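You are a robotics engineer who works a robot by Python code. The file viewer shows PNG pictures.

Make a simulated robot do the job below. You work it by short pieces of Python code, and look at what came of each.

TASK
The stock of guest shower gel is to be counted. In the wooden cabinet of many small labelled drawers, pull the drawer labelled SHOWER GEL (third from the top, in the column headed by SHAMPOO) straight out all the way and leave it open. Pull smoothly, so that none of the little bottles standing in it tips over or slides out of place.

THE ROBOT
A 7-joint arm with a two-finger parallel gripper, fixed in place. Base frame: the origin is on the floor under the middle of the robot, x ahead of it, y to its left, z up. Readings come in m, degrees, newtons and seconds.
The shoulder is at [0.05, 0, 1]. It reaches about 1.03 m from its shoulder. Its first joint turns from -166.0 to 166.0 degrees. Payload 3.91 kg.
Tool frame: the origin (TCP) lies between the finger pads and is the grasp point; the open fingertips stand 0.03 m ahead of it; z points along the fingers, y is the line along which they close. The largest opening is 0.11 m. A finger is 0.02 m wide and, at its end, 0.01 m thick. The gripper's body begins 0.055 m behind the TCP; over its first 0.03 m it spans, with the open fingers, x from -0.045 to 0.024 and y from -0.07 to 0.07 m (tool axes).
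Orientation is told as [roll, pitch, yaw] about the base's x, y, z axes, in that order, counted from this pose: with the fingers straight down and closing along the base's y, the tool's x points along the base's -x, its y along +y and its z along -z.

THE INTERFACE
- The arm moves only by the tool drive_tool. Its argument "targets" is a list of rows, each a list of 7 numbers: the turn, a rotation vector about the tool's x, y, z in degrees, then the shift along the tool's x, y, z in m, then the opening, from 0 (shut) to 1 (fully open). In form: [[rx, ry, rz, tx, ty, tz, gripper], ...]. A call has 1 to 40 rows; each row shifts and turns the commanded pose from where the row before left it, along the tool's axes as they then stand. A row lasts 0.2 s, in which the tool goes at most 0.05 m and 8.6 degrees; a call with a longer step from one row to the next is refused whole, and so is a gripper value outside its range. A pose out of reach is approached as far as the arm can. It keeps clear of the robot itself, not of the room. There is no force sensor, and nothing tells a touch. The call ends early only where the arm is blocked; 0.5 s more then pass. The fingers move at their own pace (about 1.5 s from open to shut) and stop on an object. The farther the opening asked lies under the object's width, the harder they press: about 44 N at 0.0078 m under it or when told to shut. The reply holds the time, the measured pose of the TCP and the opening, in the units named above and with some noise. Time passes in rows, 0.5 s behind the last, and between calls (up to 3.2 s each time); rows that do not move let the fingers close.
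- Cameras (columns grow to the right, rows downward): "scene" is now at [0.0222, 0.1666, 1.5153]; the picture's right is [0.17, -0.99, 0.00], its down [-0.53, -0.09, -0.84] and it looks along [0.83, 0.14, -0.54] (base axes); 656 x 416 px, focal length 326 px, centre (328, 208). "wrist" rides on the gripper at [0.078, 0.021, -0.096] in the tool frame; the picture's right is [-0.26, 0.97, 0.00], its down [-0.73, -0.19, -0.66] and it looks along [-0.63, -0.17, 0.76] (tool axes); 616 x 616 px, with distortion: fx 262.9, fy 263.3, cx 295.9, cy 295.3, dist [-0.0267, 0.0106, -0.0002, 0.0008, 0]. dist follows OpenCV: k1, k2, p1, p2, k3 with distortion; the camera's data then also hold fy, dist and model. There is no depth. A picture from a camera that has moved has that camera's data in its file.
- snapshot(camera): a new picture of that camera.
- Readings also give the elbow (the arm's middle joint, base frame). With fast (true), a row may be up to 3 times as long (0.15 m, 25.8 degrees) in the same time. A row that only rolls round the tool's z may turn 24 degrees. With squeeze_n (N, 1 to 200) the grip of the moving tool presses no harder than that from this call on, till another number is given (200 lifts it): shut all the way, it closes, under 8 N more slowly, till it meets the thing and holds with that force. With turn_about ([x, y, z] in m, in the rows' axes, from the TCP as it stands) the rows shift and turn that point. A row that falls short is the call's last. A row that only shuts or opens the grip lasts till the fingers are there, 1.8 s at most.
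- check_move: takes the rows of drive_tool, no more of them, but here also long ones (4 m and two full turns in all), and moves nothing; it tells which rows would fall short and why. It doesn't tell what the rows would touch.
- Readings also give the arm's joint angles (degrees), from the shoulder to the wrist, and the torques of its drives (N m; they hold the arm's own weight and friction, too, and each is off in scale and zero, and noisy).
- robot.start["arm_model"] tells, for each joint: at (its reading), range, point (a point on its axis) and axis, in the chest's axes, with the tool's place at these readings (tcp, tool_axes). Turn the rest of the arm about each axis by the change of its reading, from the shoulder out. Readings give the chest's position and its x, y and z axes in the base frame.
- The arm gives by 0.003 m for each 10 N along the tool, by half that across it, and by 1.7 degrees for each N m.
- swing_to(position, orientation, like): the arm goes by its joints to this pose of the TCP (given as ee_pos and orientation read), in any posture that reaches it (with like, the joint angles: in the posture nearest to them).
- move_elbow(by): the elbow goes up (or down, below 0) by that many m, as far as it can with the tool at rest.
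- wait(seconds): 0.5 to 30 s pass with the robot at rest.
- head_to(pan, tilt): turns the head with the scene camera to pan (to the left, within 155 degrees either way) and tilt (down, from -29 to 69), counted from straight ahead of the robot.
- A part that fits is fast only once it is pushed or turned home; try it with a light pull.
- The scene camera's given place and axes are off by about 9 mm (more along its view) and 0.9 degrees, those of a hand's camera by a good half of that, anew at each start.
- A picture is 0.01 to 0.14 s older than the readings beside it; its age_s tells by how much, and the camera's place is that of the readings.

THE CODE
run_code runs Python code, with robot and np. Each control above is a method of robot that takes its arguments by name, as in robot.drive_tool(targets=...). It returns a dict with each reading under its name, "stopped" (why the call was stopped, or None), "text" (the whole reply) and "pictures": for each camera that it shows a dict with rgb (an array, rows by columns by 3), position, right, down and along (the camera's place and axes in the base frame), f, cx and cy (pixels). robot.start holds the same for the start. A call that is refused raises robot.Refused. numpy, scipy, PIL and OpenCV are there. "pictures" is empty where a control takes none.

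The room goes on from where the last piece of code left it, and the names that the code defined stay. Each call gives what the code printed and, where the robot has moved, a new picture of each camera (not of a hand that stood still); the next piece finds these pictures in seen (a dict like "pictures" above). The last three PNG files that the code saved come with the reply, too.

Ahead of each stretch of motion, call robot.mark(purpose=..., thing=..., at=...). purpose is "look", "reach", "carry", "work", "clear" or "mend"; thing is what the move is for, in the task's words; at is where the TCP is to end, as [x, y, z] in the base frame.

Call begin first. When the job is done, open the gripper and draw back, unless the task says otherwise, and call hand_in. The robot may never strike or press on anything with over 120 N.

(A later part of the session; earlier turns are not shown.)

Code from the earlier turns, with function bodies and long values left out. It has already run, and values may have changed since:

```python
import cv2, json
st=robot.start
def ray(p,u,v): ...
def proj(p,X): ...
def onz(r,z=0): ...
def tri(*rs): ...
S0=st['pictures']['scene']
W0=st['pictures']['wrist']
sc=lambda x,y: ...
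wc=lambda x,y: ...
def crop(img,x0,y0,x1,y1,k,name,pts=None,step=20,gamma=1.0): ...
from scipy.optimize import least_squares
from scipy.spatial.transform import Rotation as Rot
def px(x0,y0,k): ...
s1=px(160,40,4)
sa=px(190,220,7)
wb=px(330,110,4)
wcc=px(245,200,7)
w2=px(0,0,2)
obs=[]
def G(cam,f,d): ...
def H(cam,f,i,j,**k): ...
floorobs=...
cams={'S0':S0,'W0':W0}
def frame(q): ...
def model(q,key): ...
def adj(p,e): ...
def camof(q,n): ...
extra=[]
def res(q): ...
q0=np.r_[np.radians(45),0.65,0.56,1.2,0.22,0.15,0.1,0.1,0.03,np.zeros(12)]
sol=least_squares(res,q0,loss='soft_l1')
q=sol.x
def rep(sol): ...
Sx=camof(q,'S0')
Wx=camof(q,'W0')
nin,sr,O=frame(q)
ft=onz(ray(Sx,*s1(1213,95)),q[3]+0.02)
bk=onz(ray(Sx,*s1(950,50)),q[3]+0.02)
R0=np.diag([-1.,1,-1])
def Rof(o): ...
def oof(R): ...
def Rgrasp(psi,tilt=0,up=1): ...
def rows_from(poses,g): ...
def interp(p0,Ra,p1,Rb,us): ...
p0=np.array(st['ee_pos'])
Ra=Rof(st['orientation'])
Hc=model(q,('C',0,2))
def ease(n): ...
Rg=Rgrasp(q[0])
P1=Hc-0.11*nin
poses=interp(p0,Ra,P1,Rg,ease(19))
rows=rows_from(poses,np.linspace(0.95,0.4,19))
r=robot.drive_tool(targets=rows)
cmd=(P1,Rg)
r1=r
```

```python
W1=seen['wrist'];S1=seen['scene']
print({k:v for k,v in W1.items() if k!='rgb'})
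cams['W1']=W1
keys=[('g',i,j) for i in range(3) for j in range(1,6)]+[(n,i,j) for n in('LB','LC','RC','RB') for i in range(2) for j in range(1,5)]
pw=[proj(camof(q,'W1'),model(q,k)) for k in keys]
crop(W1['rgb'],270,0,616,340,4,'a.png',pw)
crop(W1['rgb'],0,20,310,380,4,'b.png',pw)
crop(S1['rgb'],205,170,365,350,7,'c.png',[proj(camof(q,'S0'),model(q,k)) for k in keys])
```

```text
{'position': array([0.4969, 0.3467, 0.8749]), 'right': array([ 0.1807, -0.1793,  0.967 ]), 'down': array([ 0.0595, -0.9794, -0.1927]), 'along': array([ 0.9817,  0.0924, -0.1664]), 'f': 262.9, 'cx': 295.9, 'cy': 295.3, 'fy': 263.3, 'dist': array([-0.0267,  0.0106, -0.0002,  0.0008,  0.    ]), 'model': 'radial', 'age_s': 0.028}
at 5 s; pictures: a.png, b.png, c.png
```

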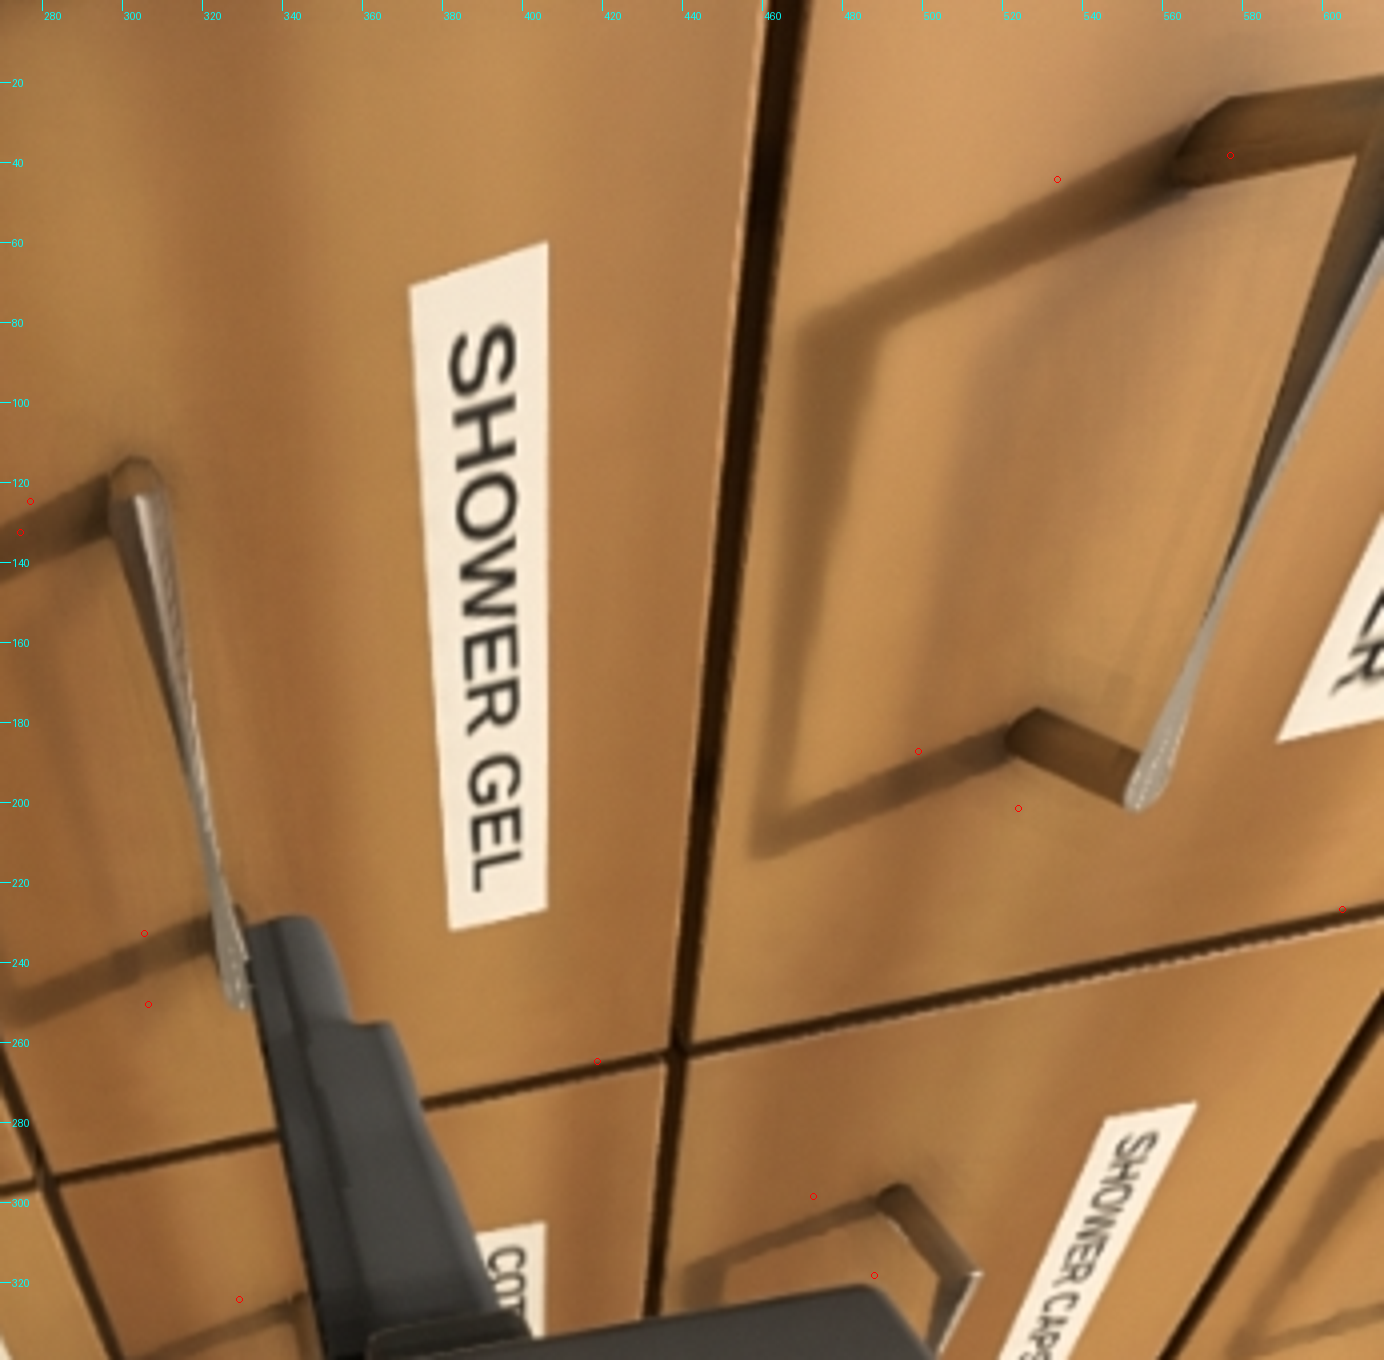

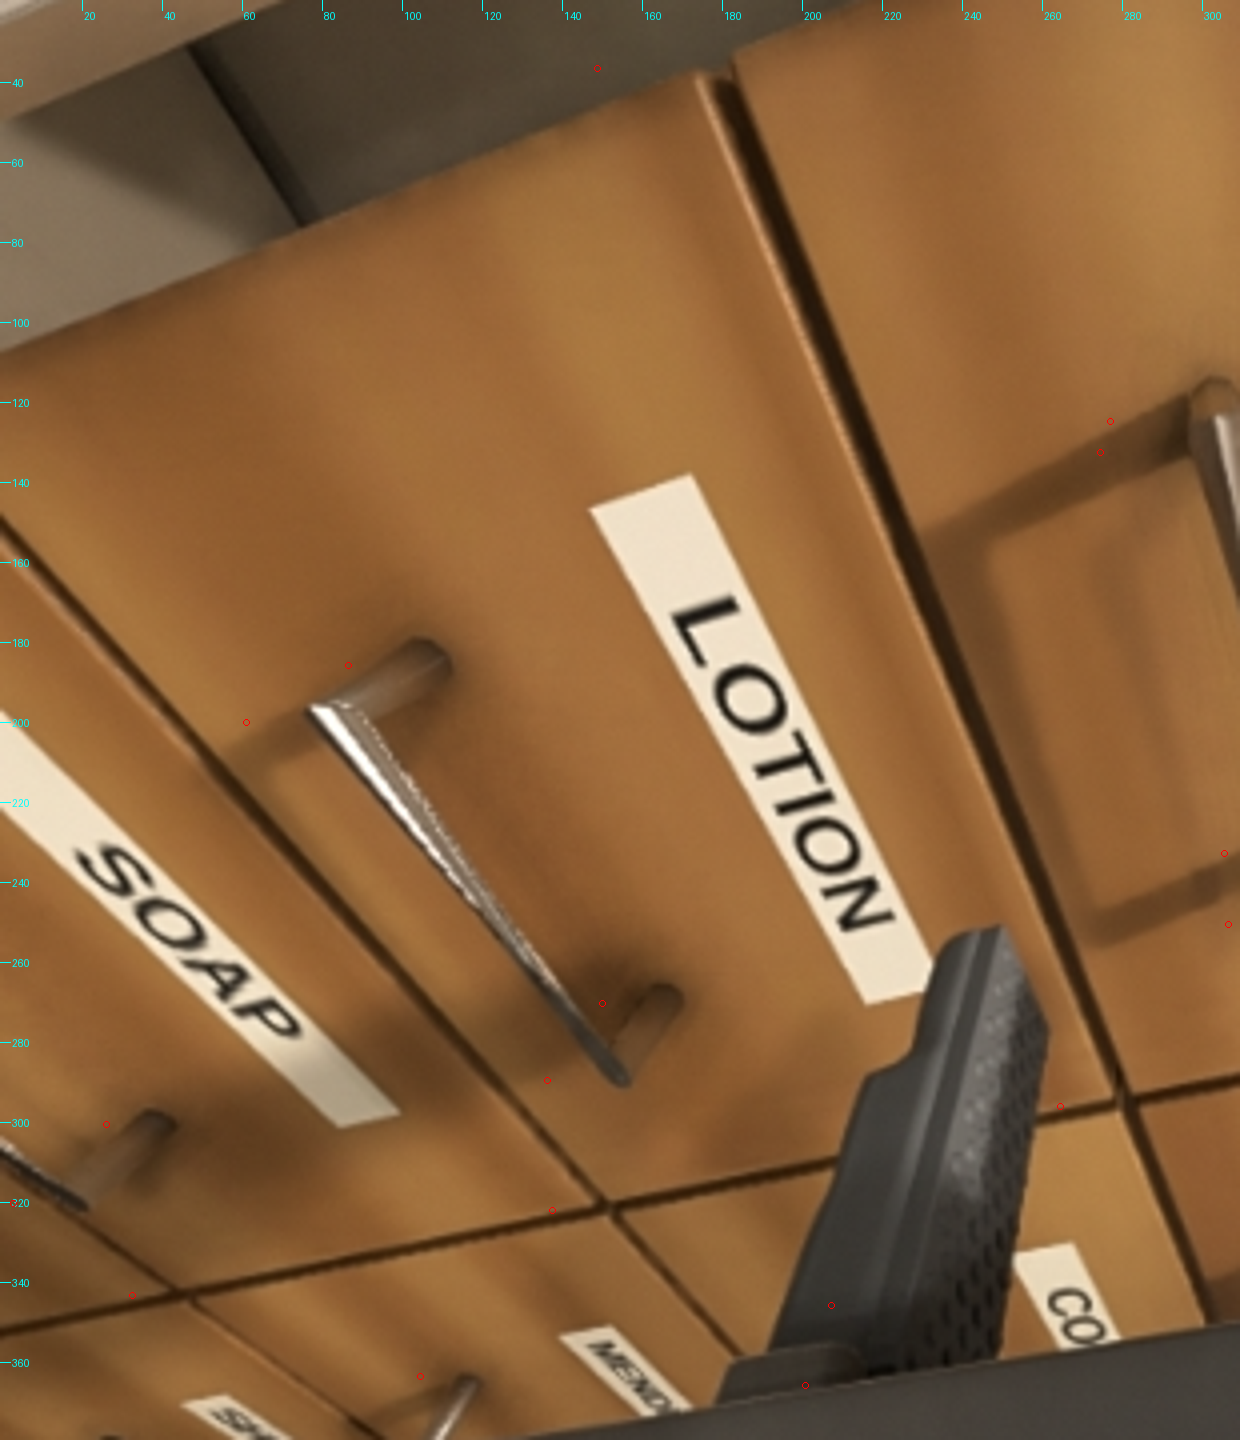

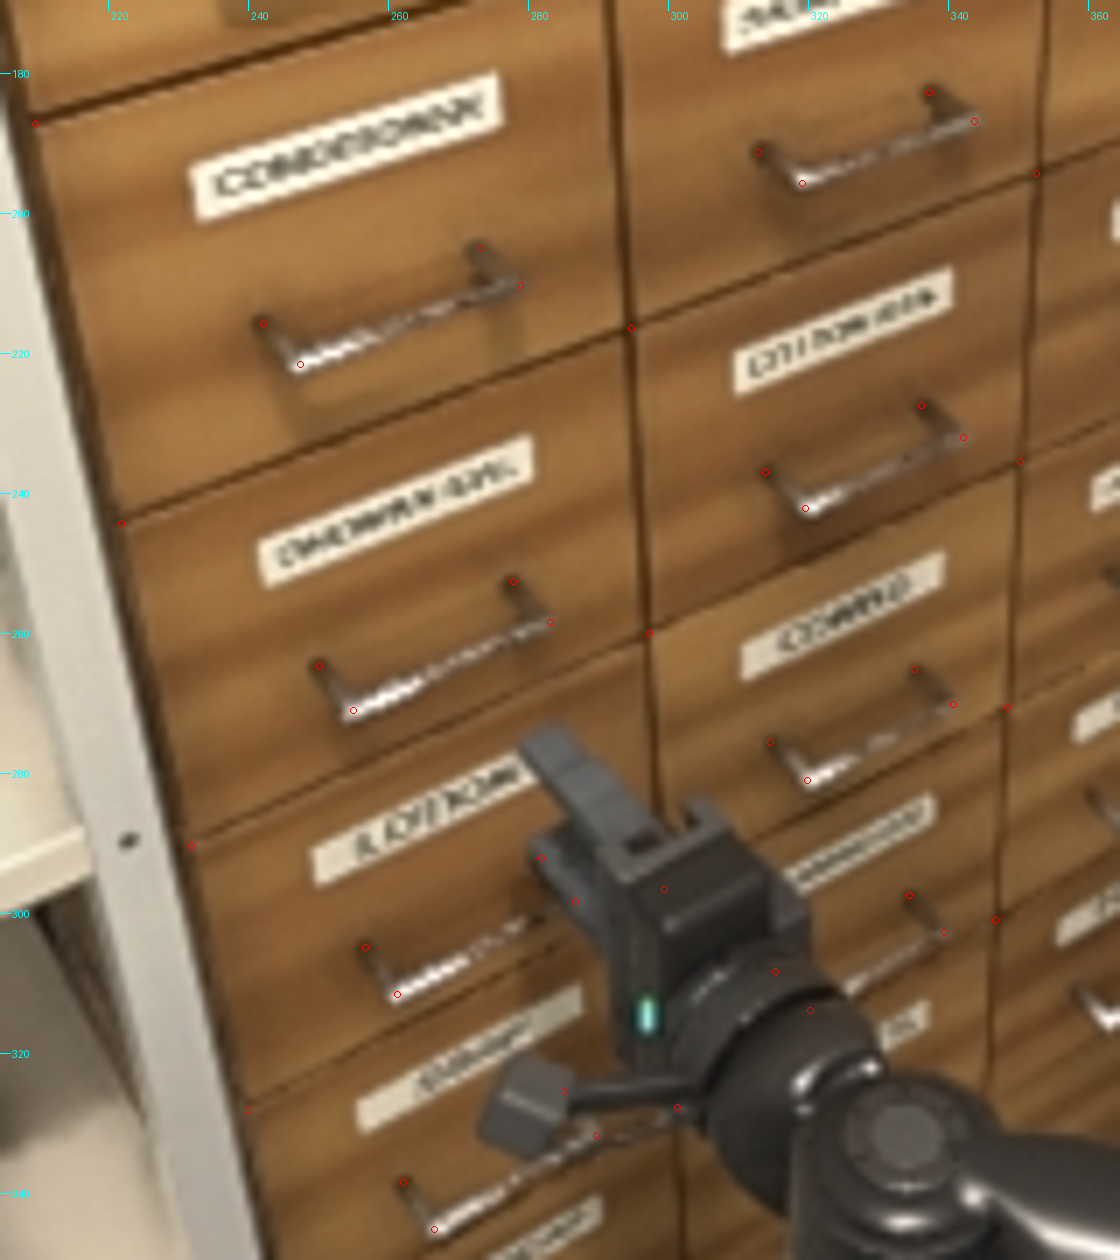

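```python
a1=px(270,0,4); b1=px(0,20,4); c1=px(205,170,7)
G('W1',a1,{(1,2):(678,1052),(1,1):(1388,905)})
G('W1',b1,{(1,3):(1124,1102),(1,4):(607,1209),(1,5):(185,1296)})
H('W1',a1,0,2,LB=(136,483),LC=(135,515),RC=(236,990))
H('W1',a1,0,1,LB=(1203,143),RB=(1028,732),RC=(1143,788))
H('W1',a1,1,2,LB=(893,1198),LC=(962,1280))
H('W1',b1,0,3,LB=(428,660),LC=(328,712),RC=(622,1076),RB=(665,1000))
H('W1',b1,0,4,RB=(157,1123),RC=(80,1200))
G('S0',c1,{(1,2):(630,329),(1,3):(649,634),(2,2):(1037,174),(2,3):(1021,462)})
H('S0',c1,0,2,RC=(549,622),RB=(512,583))
H('S0',c1,0,1,LB=(262,325),LC=(298,366),RC=(518,286),RB=(479,249))
# left edge points are biased by the gap: drop them
obs=[o for o in obs if not(o[1][0]=='g' and o[1][1] in (0,4))]
floor_keep=floorobs; floorobs=[]
T={'W0':(np.array(st['ee_pos']),Rof(st['orientation']),0.11),'W1':(np.array(r1['ee_pos']),Rof(r1['orientation']),0.044)}
fing=[('W1',-1,1,b1(1002,926)),('W1',-1,-1,b1(1048,1028)),('W0',-1,1,w2(398,528)),('W0',-1,-1,w2(426,576)),('W0',1,1,wb(256,430)),('W0',1,-1,wb(262,552))]
def fres(q,C):
    r=[]
    for c,sy,sx,uv in fing:
        p,R,o=T[c]; r+=list((proj(C[c],p+R@np.array([sx*q[21],sy*o/2,0.03]))-uv)/2.)
    return r
def floorres(q,C):
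    nin,sr,O=frame(q)
    return [(onz(ray(C[c],*uv),q[22])-O)@nin/0.006 for c,uv in floor_keep]
for ex in ([floorres],[floorres,fres]):
    extra=ex+[lambda q,C:[(q[21]-0.009)/0.003,q[22]/0.1]]
    sol=least_squares(res,np.r_[q[:21],0.009,0.0],loss='soft_l1'); rep(sol); print(sol.x[21:])
    print(np.array(fres(sol.x,{n:camof(sol.x,n) for n in cams})).reshape(-1,2)*2)
q=sol.x
C={n:camof(q,n) for n in cams}
for c,k,uv in obs:
    e=proj(C[c],model(q,k))-uv
    if c=='W1' or np.abs(e).max()>1.2: print(c,k,e)
```

```text
yaw 45.22326741980168 +- 0.158362785204329 O [0.6286 0.5315 1.316 ] w,h,hl,hz,hs [0.2225 0.1693 0.0897 0.1048 0.032 ]
scene err [ 0.0065  0.0016 -0.0053] [-0.0001  0.7529  0.1085]
wrist err [-0.0003  0.0016 -0.0002] [-0.2242  0.0563  0.2602]
rms 21.64683295104449 handle [0.6851 0.4304 0.8727] +- [0.0034 0.0013 0.0015]
[0.009  0.0636]
[[ 3.239  -7.4447]
 [ 2.6369 -7.3208]
 [ 4.2604 -2.1126]
 [ 4.1918 -2.733 ]
 [ 5.0483 -3.0723]
 [ 3.9761 -3.5197]]
yaw 45.162501491674064 +- 0.15255424268764825 O [0.6265 0.5314 1.3144] w,h,hl,hz,hs [0.2208 0.168  0.0891 0.1039 0.0317]
scene err [ 0.0039  0.0028 -0.0015] [0.0037 0.7839 0.1346]
wrist err [ 0.0014 -0.0005 -0.0017] [-0.3332  0.0075  0.289 ]
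rms 21.068602242598555 handle [0.6825 0.4311 0.8746] +- [0.0012 0.0006 0.0005]
[0.0094 0.0722]
[[ 0.5235 -4.1806]
 [ 0.4631 -3.6137]
 [ 2.1135  0.8952]
 [ 2.6306  0.6814]
 [ 0.8482  0.6443]
 [ 0.136   0.7117]]
S0 ('g', 1, 0) [ 0.1301 -1.2481]
S0 ('g', 1, 6) [0.3557 1.2474]
W0 ('g', 1, 6) [-0.4157 -1.5539]
W0 ('g', 2, 6) [-0.0512 -3.8878]
W0 ('g', 3, 6) [ 0.7408 -1.7156]
W0 ('LB', 0, 2) [-1.9943 -0.2464]
W0 ('LC', 0, 2) [0.0161 1.7211]
W1 ('g', 1, 2) [-1.5553  0.4274]
W1 ('g', 1, 1) [12.5115 -2.2709]
W1 ('g', 1, 3) [0.1808 0.1974]
W1 ('g', 1, 4) [0.4407 0.0375]
W1 ('g', 1, 5) [-0.1172  0.1549]
W1 ('LB', 0, 2) [-0.931  -0.0183]
W1 ('LC', 0, 2) [ 0.4381 -0.4812]
W1 ('RC', 0, 2) [0.672  0.5964]
W1 ('LB', 0, 1) [ 0.5293 -0.9471]
W1 ('RB', 0, 1) [-1.8395 -0.113 ]
W1 ('RC', 0, 1) [-2.0568  0.0687]
W1 ('LB', 1, 2) [-147.2936   24.6233]
W1 ('LC', 1, 2) [-160.5881   24.3714]
W1 ('LB', 0, 3) [-0.2096 -0.7639]
W1 ('LC', 0, 3) [1.4835 0.6604]
W1 ('RC', 0, 3) [-0.5985 -0.3915]
W1 ('RB', 0, 3) [ 0.8773 -0.8049]
W1 ('RB', 0, 4) [ 1.6108 -0.3417]
W1 ('RC', 0, 4) [-0.9025  0.3005]
at 5 s; pictures: none, as the robot has not moved
```

```python
obs=[(c,(k[0],1,1),uv) if (c=='W1' and k in[('LB',1,2),('LC',1,2)]) else (c,k,uv) for c,k,uv in obs if not(c=='W1' and k==('g',1,1)) and not (k[0]=='g' and k[2] in(0,6))]
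for ex in ([floorres],[floorres,fres]):
    extra=ex+[lambda q,C:[(q[21]-0.009)/0.003,q[22]/0.1]]
    sol=least_squares(res,q,loss='soft_l1'); rep(sol); print(sol.x[21:])
q=sol.x
nin,sr,O=frame(q); Hc=model(q,('C',0,2))
print('handle in tool frame',cmd[1].T@(Hc-cmd[0]))
Sx=camof(q,'S0')
ft=onz(ray(Sx,*s1(1213,95)),q[3]+0.02); bk=onz(ray(Sx,*s1(950,50)),q[3]+0.02)
print('top front',(ft-O)@nin,(ft-O)@sr,'back',(bk-O)@nin,(bk-O)@sr)
```

```text
yaw 44.863052716107205 +- 0.13824656524244022 O [0.6298 0.5316 1.32  ] w,h,hl,hz,hs [0.2228 0.1706 0.0898 0.1066 0.0323]
scene err [ 0.006  -0.0005 -0.0091] [-0.0956  0.8834  0.2033]
wrist err [ 0.0008  0.0032 -0.0003] [-0.0317 -0.1855  0.1492]
rms 0.7279651491256917 handle [0.6854 0.4298 0.8722] +- [0.0035 0.0014 0.0015]
[0.009  0.0579]
yaw 44.821327425762895 +- 0.140816373483643 O [0.6264 0.5316 1.3173] w,h,hl,hz,hs [0.2206 0.1687 0.0889 0.1054 0.032 ]
scene err [ 0.0027  0.0017 -0.0038] [-0.0763  0.8956  0.2282]
wrist err [ 0.0022  0.0003 -0.0024] [-0.1629 -0.1718  0.1908]
rms 0.7686343119468069 handle [0.6815 0.4308 0.8744] +- [0.0012 0.0005 0.0005]
[0.0094 0.0697]
handle in tool frame [0.005  0.0191 0.0922]
top front -0.0152060190578516 0.8771059183199781 back 0.29462491952204617 0.8922612115711674
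at 5 s; pictures: none, as the robot has not moved
```

```python
psi=np.radians(44.85); nin=np.array([np.cos(psi),np.sin(psi),0]); Rg=Rgrasp(psi)
Hc=np.array([0.6825,0.4305,0.874]); P2=Hc-0.011*nin
pA,RA=cmd; d=P2-pA; fw=d@nin; lat=d-fw*nin
n=10; u=ease(n); ul=np.r_[ease(5),np.ones(n-5)]
rv=Rot.from_matrix(RA.T@Rg).as_rotvec()
poses=[(pA+fw*nin*a+lat*b,RA@Rot.from_rotvec(rv*b).as_matrix()) for a,b in zip(u,ul)]
rows=rows_from(poses,0.4)
robot.mark(purpose='reach',thing='handle of the drawer labelled SHOWER GEL',at=[float(x) for x in P2])
r=robot.drive_tool(targets=rows); print(r['text'],P2); cmd=(P2,Rg); r2=r
W2=r['pictures']['wrist']; cams['W2']=W2
pw=[proj(camof(q,'W2'),model(q,k)) for k in keys]
crop(W2['rgb'],130,60,470,400,4,'a.png',pw)
crop(r['pictures']['scene']['rgb'],205,170,365,350,7,'c.png')
```

```text
time: 6.9
ee_pos: [0.6739, 0.4238, 0.8743]
orientation: [90.0, -0.1, -45.0]
width: 0.044
joint angles: [21.3, 100.9, 82.4, 103.8, -18.3, -39.1, 7.4]
joint torques: [-0.41, -18.41, 11.95, 2.61, -0.45, -0.42, 0.12]
elbow: [0.4494, -0.1144, 0.9129]
joints allow a turn about the tool's z of: [190.0, -360.0]
chest position: [-0.0001, -0.0003, 1.0004]
chest axes: [[1.0, 0.0005, -0.0001], [-0.0005, 1.0, 0.0], [0.0001, 0.0, 1.0]]
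head pan, tilt: [9.5, 32.7] [0.6747 0.4227 0.874 ]
Traceback (most recent call last):
  File "code10", line 11, in <module>
    W2=r['pictures']['wrist']; cams['W2']=W2
       ~~~~~~~~~~~~~^^^^^^^^^
KeyError: 'wrist'
at 7 s; pictures: scene, wrist
```

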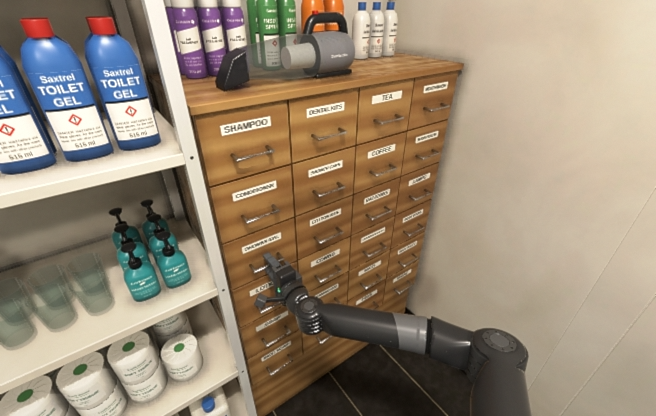

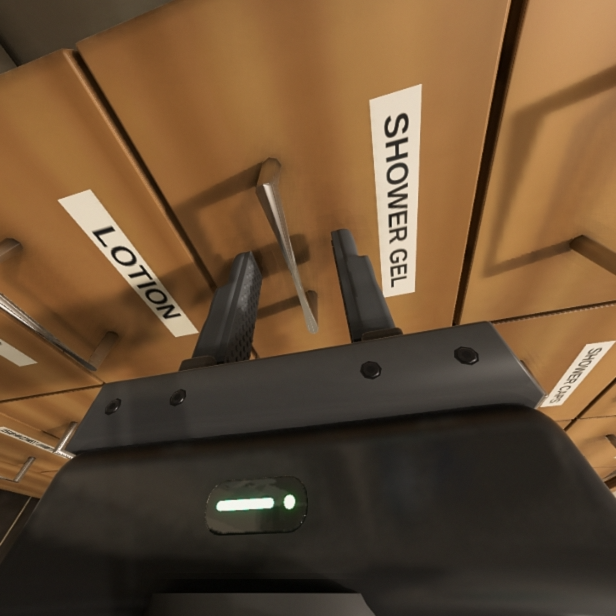

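```python
W2=seen['wrist']; cams['W2']=W2; S2=seen['scene']
pw=[proj(camof(q,'W2'),model(q,k)) for k in keys]
crop(W2['rgb'],130,60,470,400,4,'a.png',pw)
crop(S2['rgb'],205,170,365,350,7,'c.png')
```

```text
at 7 s; pictures: a.png, c.png
```

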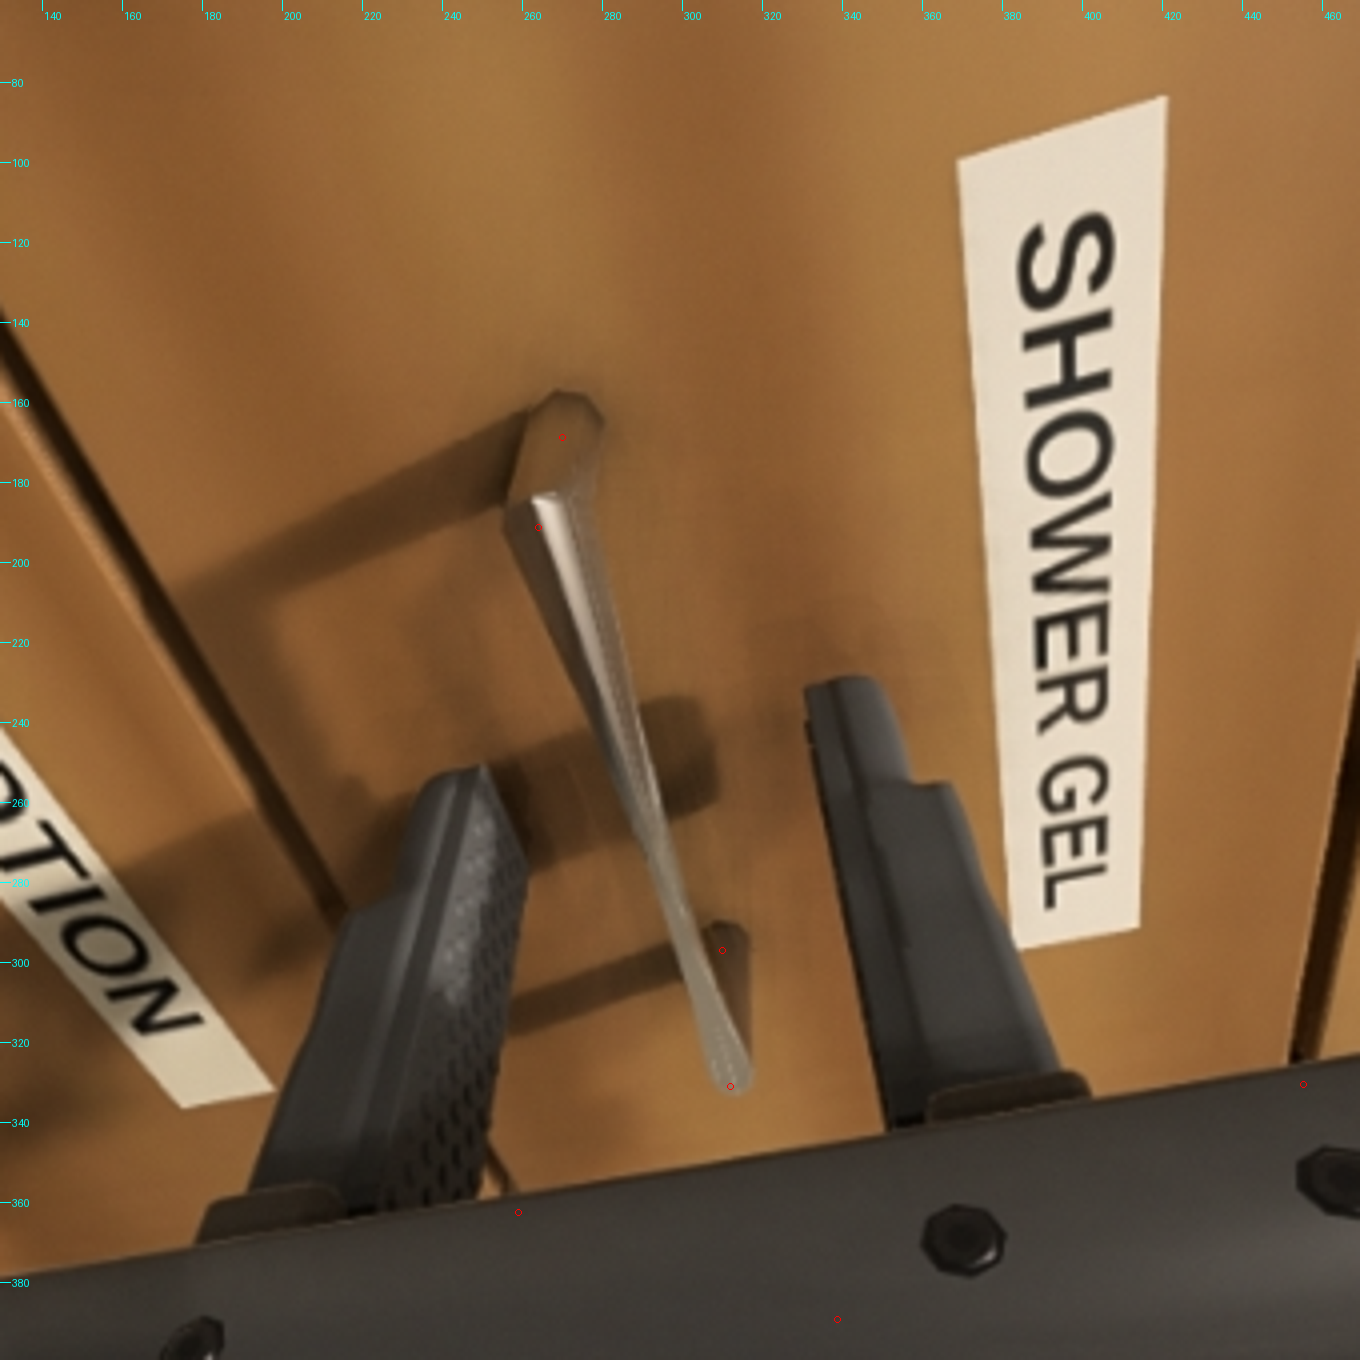

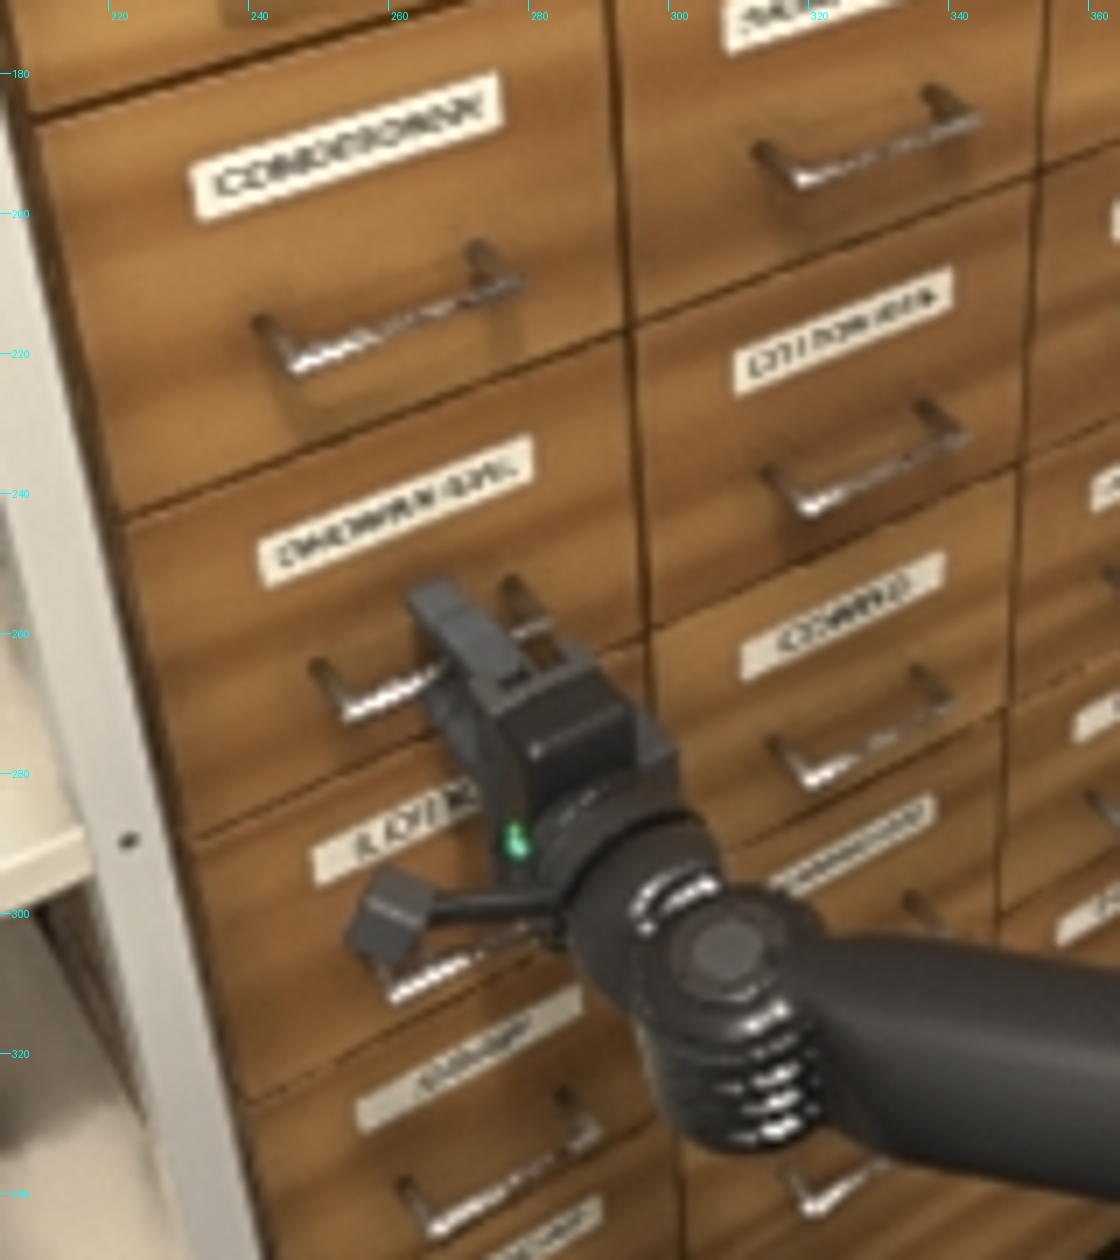

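```python
robot.mark(purpose='reach',thing='handle of the drawer labelled SHOWER GEL',at=[float(x) for x in P2])
r=robot.drive_tool(targets=[[0,0,0,0,0,0,0]],squeeze_n=40); print(r['text']); r3=r
print('offset in tool axes',Rg.T@(np.array(r['ee_pos'])-P2))
```

```text
time: 8.1
ee_pos: [0.6741, 0.4238, 0.8747]
orientation: [89.9, -0.1, -45.1]
width: 0.0098
joint angles: [21.3, 100.9, 82.4, 103.8, -18.3, -39.1, 7.4]
joint torques: [-0.54, -19.0, 12.17, 2.79, -0.36, -0.38, 0.15]
elbow: [0.4464, -0.1154, 0.9162]
joints allow a turn about the tool's z of: [190.0, -360.0]
chest position: [-0.0001, -0.0003, 1.0004]
chest axes: [[1.0, 0.0005, -0.0001], [-0.0005, 1.0, 0.0], [0.0001, 0.0, 1.0]]
head pan, tilt: [9.5, 32.7]
offset in tool axes [0.0012 0.0007 0.0003]
at 8 s; pictures: scene, wrist
```

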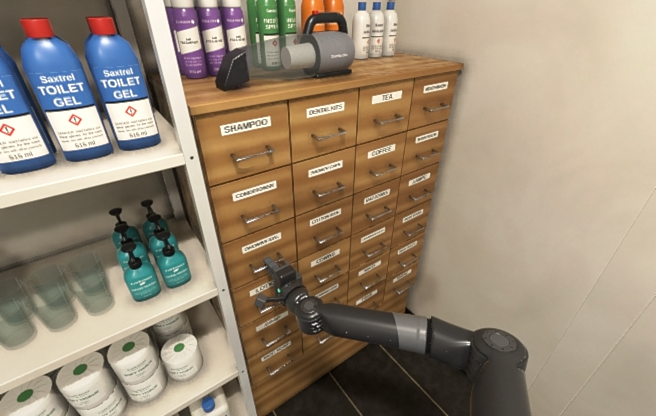

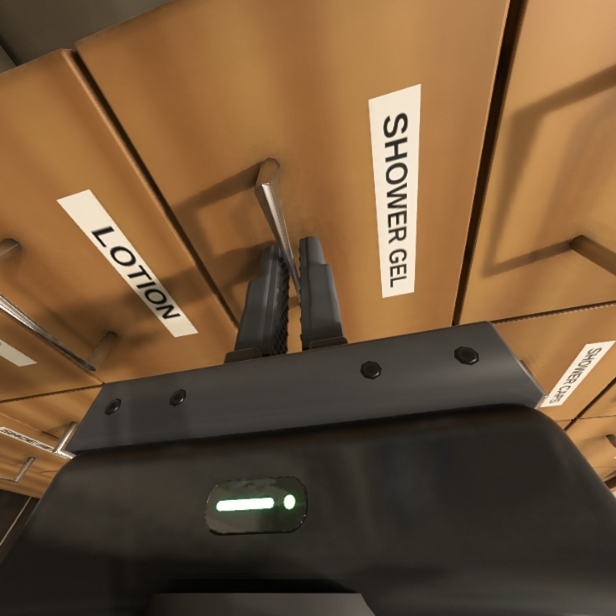

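```python
W3=seen['wrist']
pulled=0.0
def pull(dist,n):
    global pulled
    rows=[[0,0,0,0,0,-float(x),0] for x in np.diff(ease(n))*dist]
    r=robot.drive_tool(targets=rows); pulled+=dist
    e=Rg.T@(np.array(r['ee_pos'])-(P2-pulled*nin))
    print('cmd',round(pulled,4),'lag in tool axes',e,'ori',r['orientation'],'w',r['width'],'tq',r['joint torques'],'stopped',r['stopped'])
    return r
robot.mark(purpose='work',thing='drawer labelled SHOWER GEL',at=[float(x) for x in P2-0.16*nin])
r=pull(0.16,24); print(r['text'])
```

```text
cmd 0.16 lag in tool axes [-0.0003  0.0012  0.0004] ori [90.0, -0.1, -45.1] w 0.0098 tq [2.78, -15.09, 8.39, 1.96, 0.25, -1.07, 0.15] stopped None
time: 13.2
ee_pos: [0.5618, 0.31, 0.8752]
orientation: [90.0, -0.1, -45.1]
width: 0.0098
joint angles: [39.9, 100.9, 76.0, 129.6, -20.9, -46.8, 5.0]
joint torques: [2.78, -15.09, 8.39, 1.96, 0.25, -1.07, 0.15]
elbow: [0.3878, -0.2353, 0.9123]
joints allow a turn about the tool's z of: [190.0, -360.0]
chest position: [-0.0002, -0.0003, 1.0004]
chest axes: [[1.0, 0.0005, 0.0001], [-0.0005, 1.0, 0.0], [-0.0001, 0.0, 1.0]]
head pan, tilt: [9.5, 32.7]
at 13 s; pictures: scene, wrist
```

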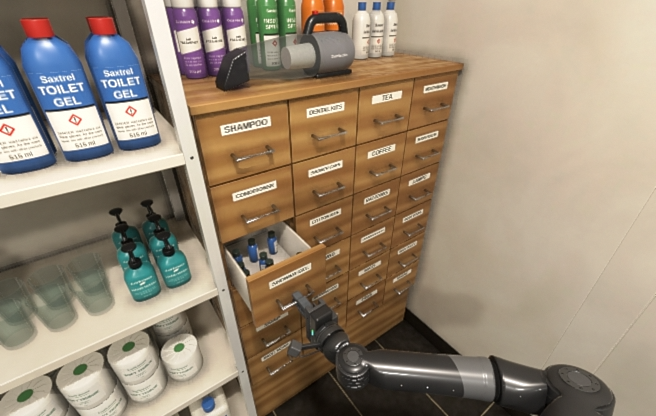

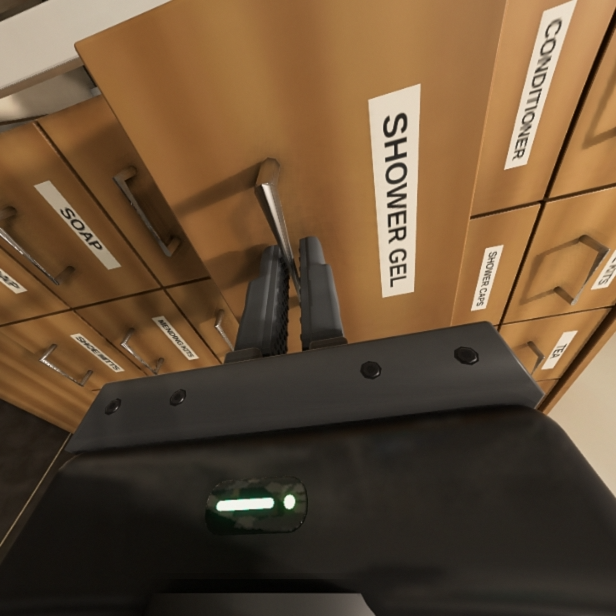

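```python
S4=seen['scene'];W4=seen['wrist']
crop(S4['rgb'],210,200,340,330,9,'c.png',gamma=0.8)
```

```text
at 13 s; pictures: c.png
```

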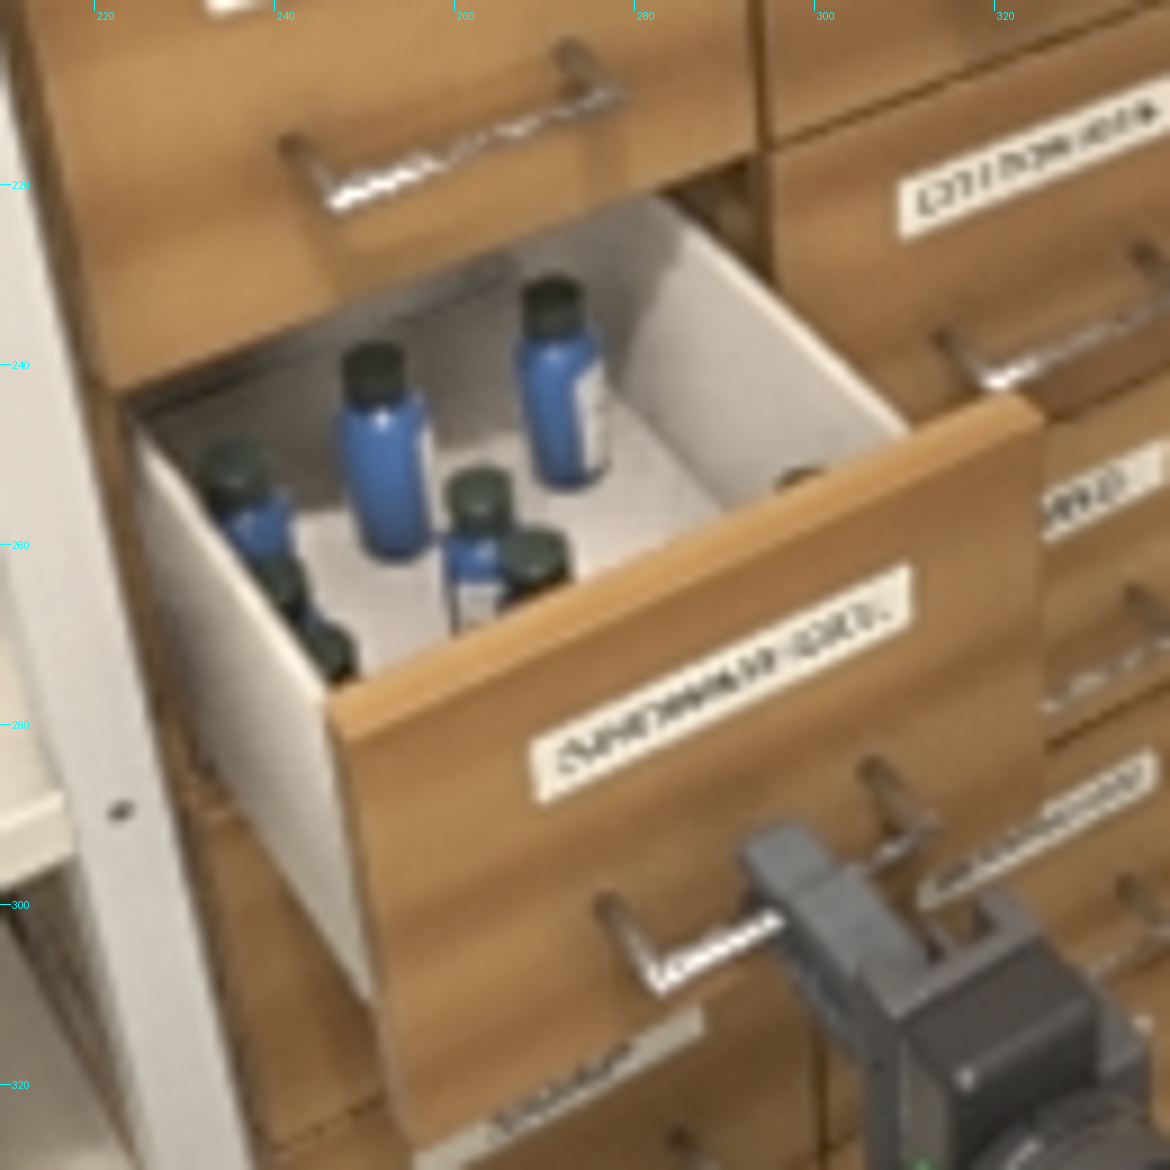

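```python
f=px(210,200,9); nn,sr,O=frame(q)
for z in (0.825,0.835):
  for nm,a in [('backline',(300,385)),('backline',(510,275)),('side-floor',(735,508)),('side-floor',(612,400)),('bottle',(398,545)),('bottle',(568,475))]:
    X=onz(ray(Sx,*f(*a)),z); print(z,nm,'s',round((X-O)@sr,3),'depth from front',round((X-O)@nn+0.16,3))
crop(S4['rgb'],220,215,300,270,14,'c.png',gamma=0.6)
```

```text
0.825 backline s 0.111 depth from front 0.329
0.825 backline s 0.207 depth from front 0.345
0.825 side-floor s 0.207 depth from front 0.175
0.825 side-floor s 0.201 depth from front 0.253
0.825 bottle s 0.103 depth from front 0.226
0.825 bottle s 0.168 depth from front 0.225
0.835 backline s 0.107 depth from front 0.317
0.835 backline s 0.201 depth from front 0.332
0.835 side-floor s 0.202 depth from front 0.164
0.835 side-floor s 0.196 depth from front 0.242
0.835 bottle s 0.099 depth from front 0.215
0.835 bottle s 0.163 depth from front 0.214
at 13 s; pictures: c.png
```

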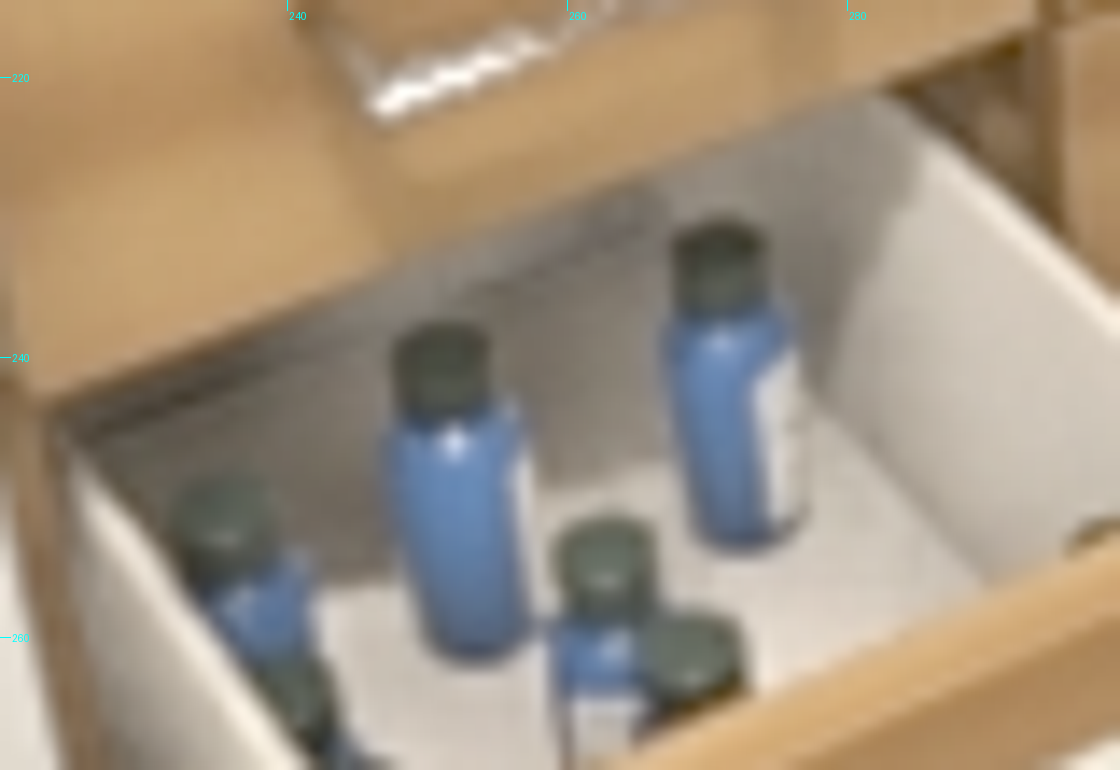

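```python
def labelpos(P):
    g=cv2.cvtColor(P['rgb'],cv2.COLOR_RGB2GRAY).astype(np.float32)
    t=cv2.cvtColor(W3['rgb'],cv2.COLOR_RGB2GRAY).astype(np.float32)[235:305,372:425]
    m=cv2.matchTemplate(g[180:330,340:450],t,cv2.TM_CCOEFF_NORMED); _,v,_,l=cv2.minMaxLoc(m)
    return l[0]+340-372,l[1]+180-235,round(v,2)
print(labelpos(W4))
robot.mark(purpose='work',thing='drawer labelled SHOWER GEL',at=[float(x) for x in P2-0.26*nin])
for dist,n in [(0.065,12),(0.018,4),(0.018,4),(0.018,4)]:
    r=pull(dist,n)
    lag=(np.array(r['ee_pos'])-(P2-pulled*nin))@nin
    lp=labelpos(robot.snapshot(camera='wrist')['pictures']['wrist']); print(' label shift',lp)
    if r['stopped'] or lag>0.002 or abs(lp[1])>2 or r['width']<0.007: break
print(r['text'])
```

```text
(0, 0, 0.99)
cmd 0.225 lag in tool axes [ 0.      0.0002 -0.0001] ori [90.0, -0.1, -45.1] w 0.0098 tq [1.78, -14.48, 8.65, 4.09, -0.29, -0.7, 0.16] stopped None
 label shift (0, 0, 0.99)
cmd 0.243 lag in tool axes [-0.0002  0.     -0.0001] ori [90.1, 0.0, -45.0] w 0.0098 tq [2.07, -14.66, 8.52, 3.66, -0.48, -1.26, 0.13] stopped None
 label shift (0, 0, 0.99)
cmd 0.261 lag in tool axes [-0.      0.0006 -0.0002] ori [90.1, 0.1, -45.0] w 0.0098 tq [3.49, -14.22, 8.9, 2.86, -0.24, -1.5, 0.05] stopped None
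 label shift (0, 0, 1.0)
cmd 0.279 lag in tool axes [-0.0005  0.0014  0.0123] ori [90.1, 0.1, -45.0] w 0.01 tq [8.02, -15.06, 5.5, 13.05, -0.25, -1.76, 0.0] stopped None
 label shift (-1, -3, 0.98)
time: 19.0
ee_pos: [0.486, 0.2343, 0.8754]
orientation: [90.1, 0.1, -45.0]
width: 0.01
joint angles: [54.2, 100.6, 70.0, 144.0, -25.2, -47.4, 3.9]
joint torques: [8.02, -15.06, 5.5, 13.05, -0.25, -1.76, 0.0]
elbow: [0.3233, -0.3094, 0.9101]
joints allow a turn about the tool's z of: [190.0, -360.0]
chest position: [0.0002, 0.0001, 1.0004]
chest axes: [[1.0, 0.0005, -0.0005], [-0.0005, 1.0, -0.0006], [0.0005, 0.0006, 1.0]]
head pan, tilt: [9.5, 32.7]
at 19 s; pictures: scene, wrist
```

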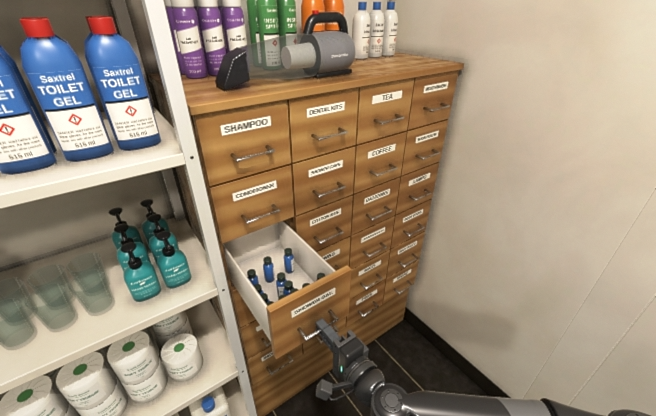

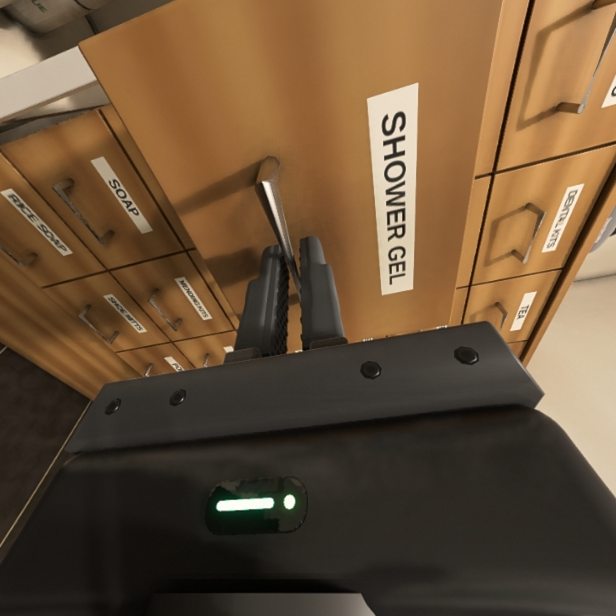

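```python
S5=seen['scene'];W5=seen['wrist']
crop(S5['rgb'],210,200,370,360,7,'c.png',gamma=0.8)
unl=[[0,0,0,0,0,float(x),0] for x in np.diff(ease(4))*0.0105]
Pa=P2-(pulled-0.0105)*nin
def retreat(dist,yaw,n=12):
    u=ease(n)
    return rows_from([(Pa-dist*a*nin,Rgrasp(psi+np.radians(yaw)*a)) for a in u],0.4)
for dist,yaw in [(0.03,0),(0.05,0),(0.08,15),(0.08,20),(0.08,25),(0.09,25),(0.1,30)]:
    print(dist,yaw,robot.check_move(targets=unl+[[0,0,0,0,0,0,0.4]]+retreat(dist,yaw))['text'])
```

```text
0.03 0 would fall short: row 14 (row 14: joint 4 at its end (1 is at the shoulder); short by 0.005 m and 0.0 degrees; no clear posture reaches the last pose from here; it does with the tool turned by [-8.0, 8.0, 11.0] degrees about the base axes)
0.05 0 would fall short: row 11, 12, 13, 14, 15 (row 11: joint 4 at its end (1 is at the shoulder); short by 0.004 m and 0.0 degrees; no clear posture reaches the last pose from here; it does with the tool turned by [0.0, 0.0, 15.0] degrees about the base axes)
0.08 15 would fall short: row 12, 14 (row 12: joint 4 at its end (1 is at the shoulder); short by 0.008 m and 1.0 degrees; no clear posture reaches the last pose from here; it does with the tool turned by [-9.0, 5.0, 11.0] degrees about the base axes)
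0.08 20 every row is in reach
0.08 25 every row is in reach
0.09 25 every row is in reach
0.1 30 every row is in reach
at 19 s; pictures: scene, wrist, c.png
```

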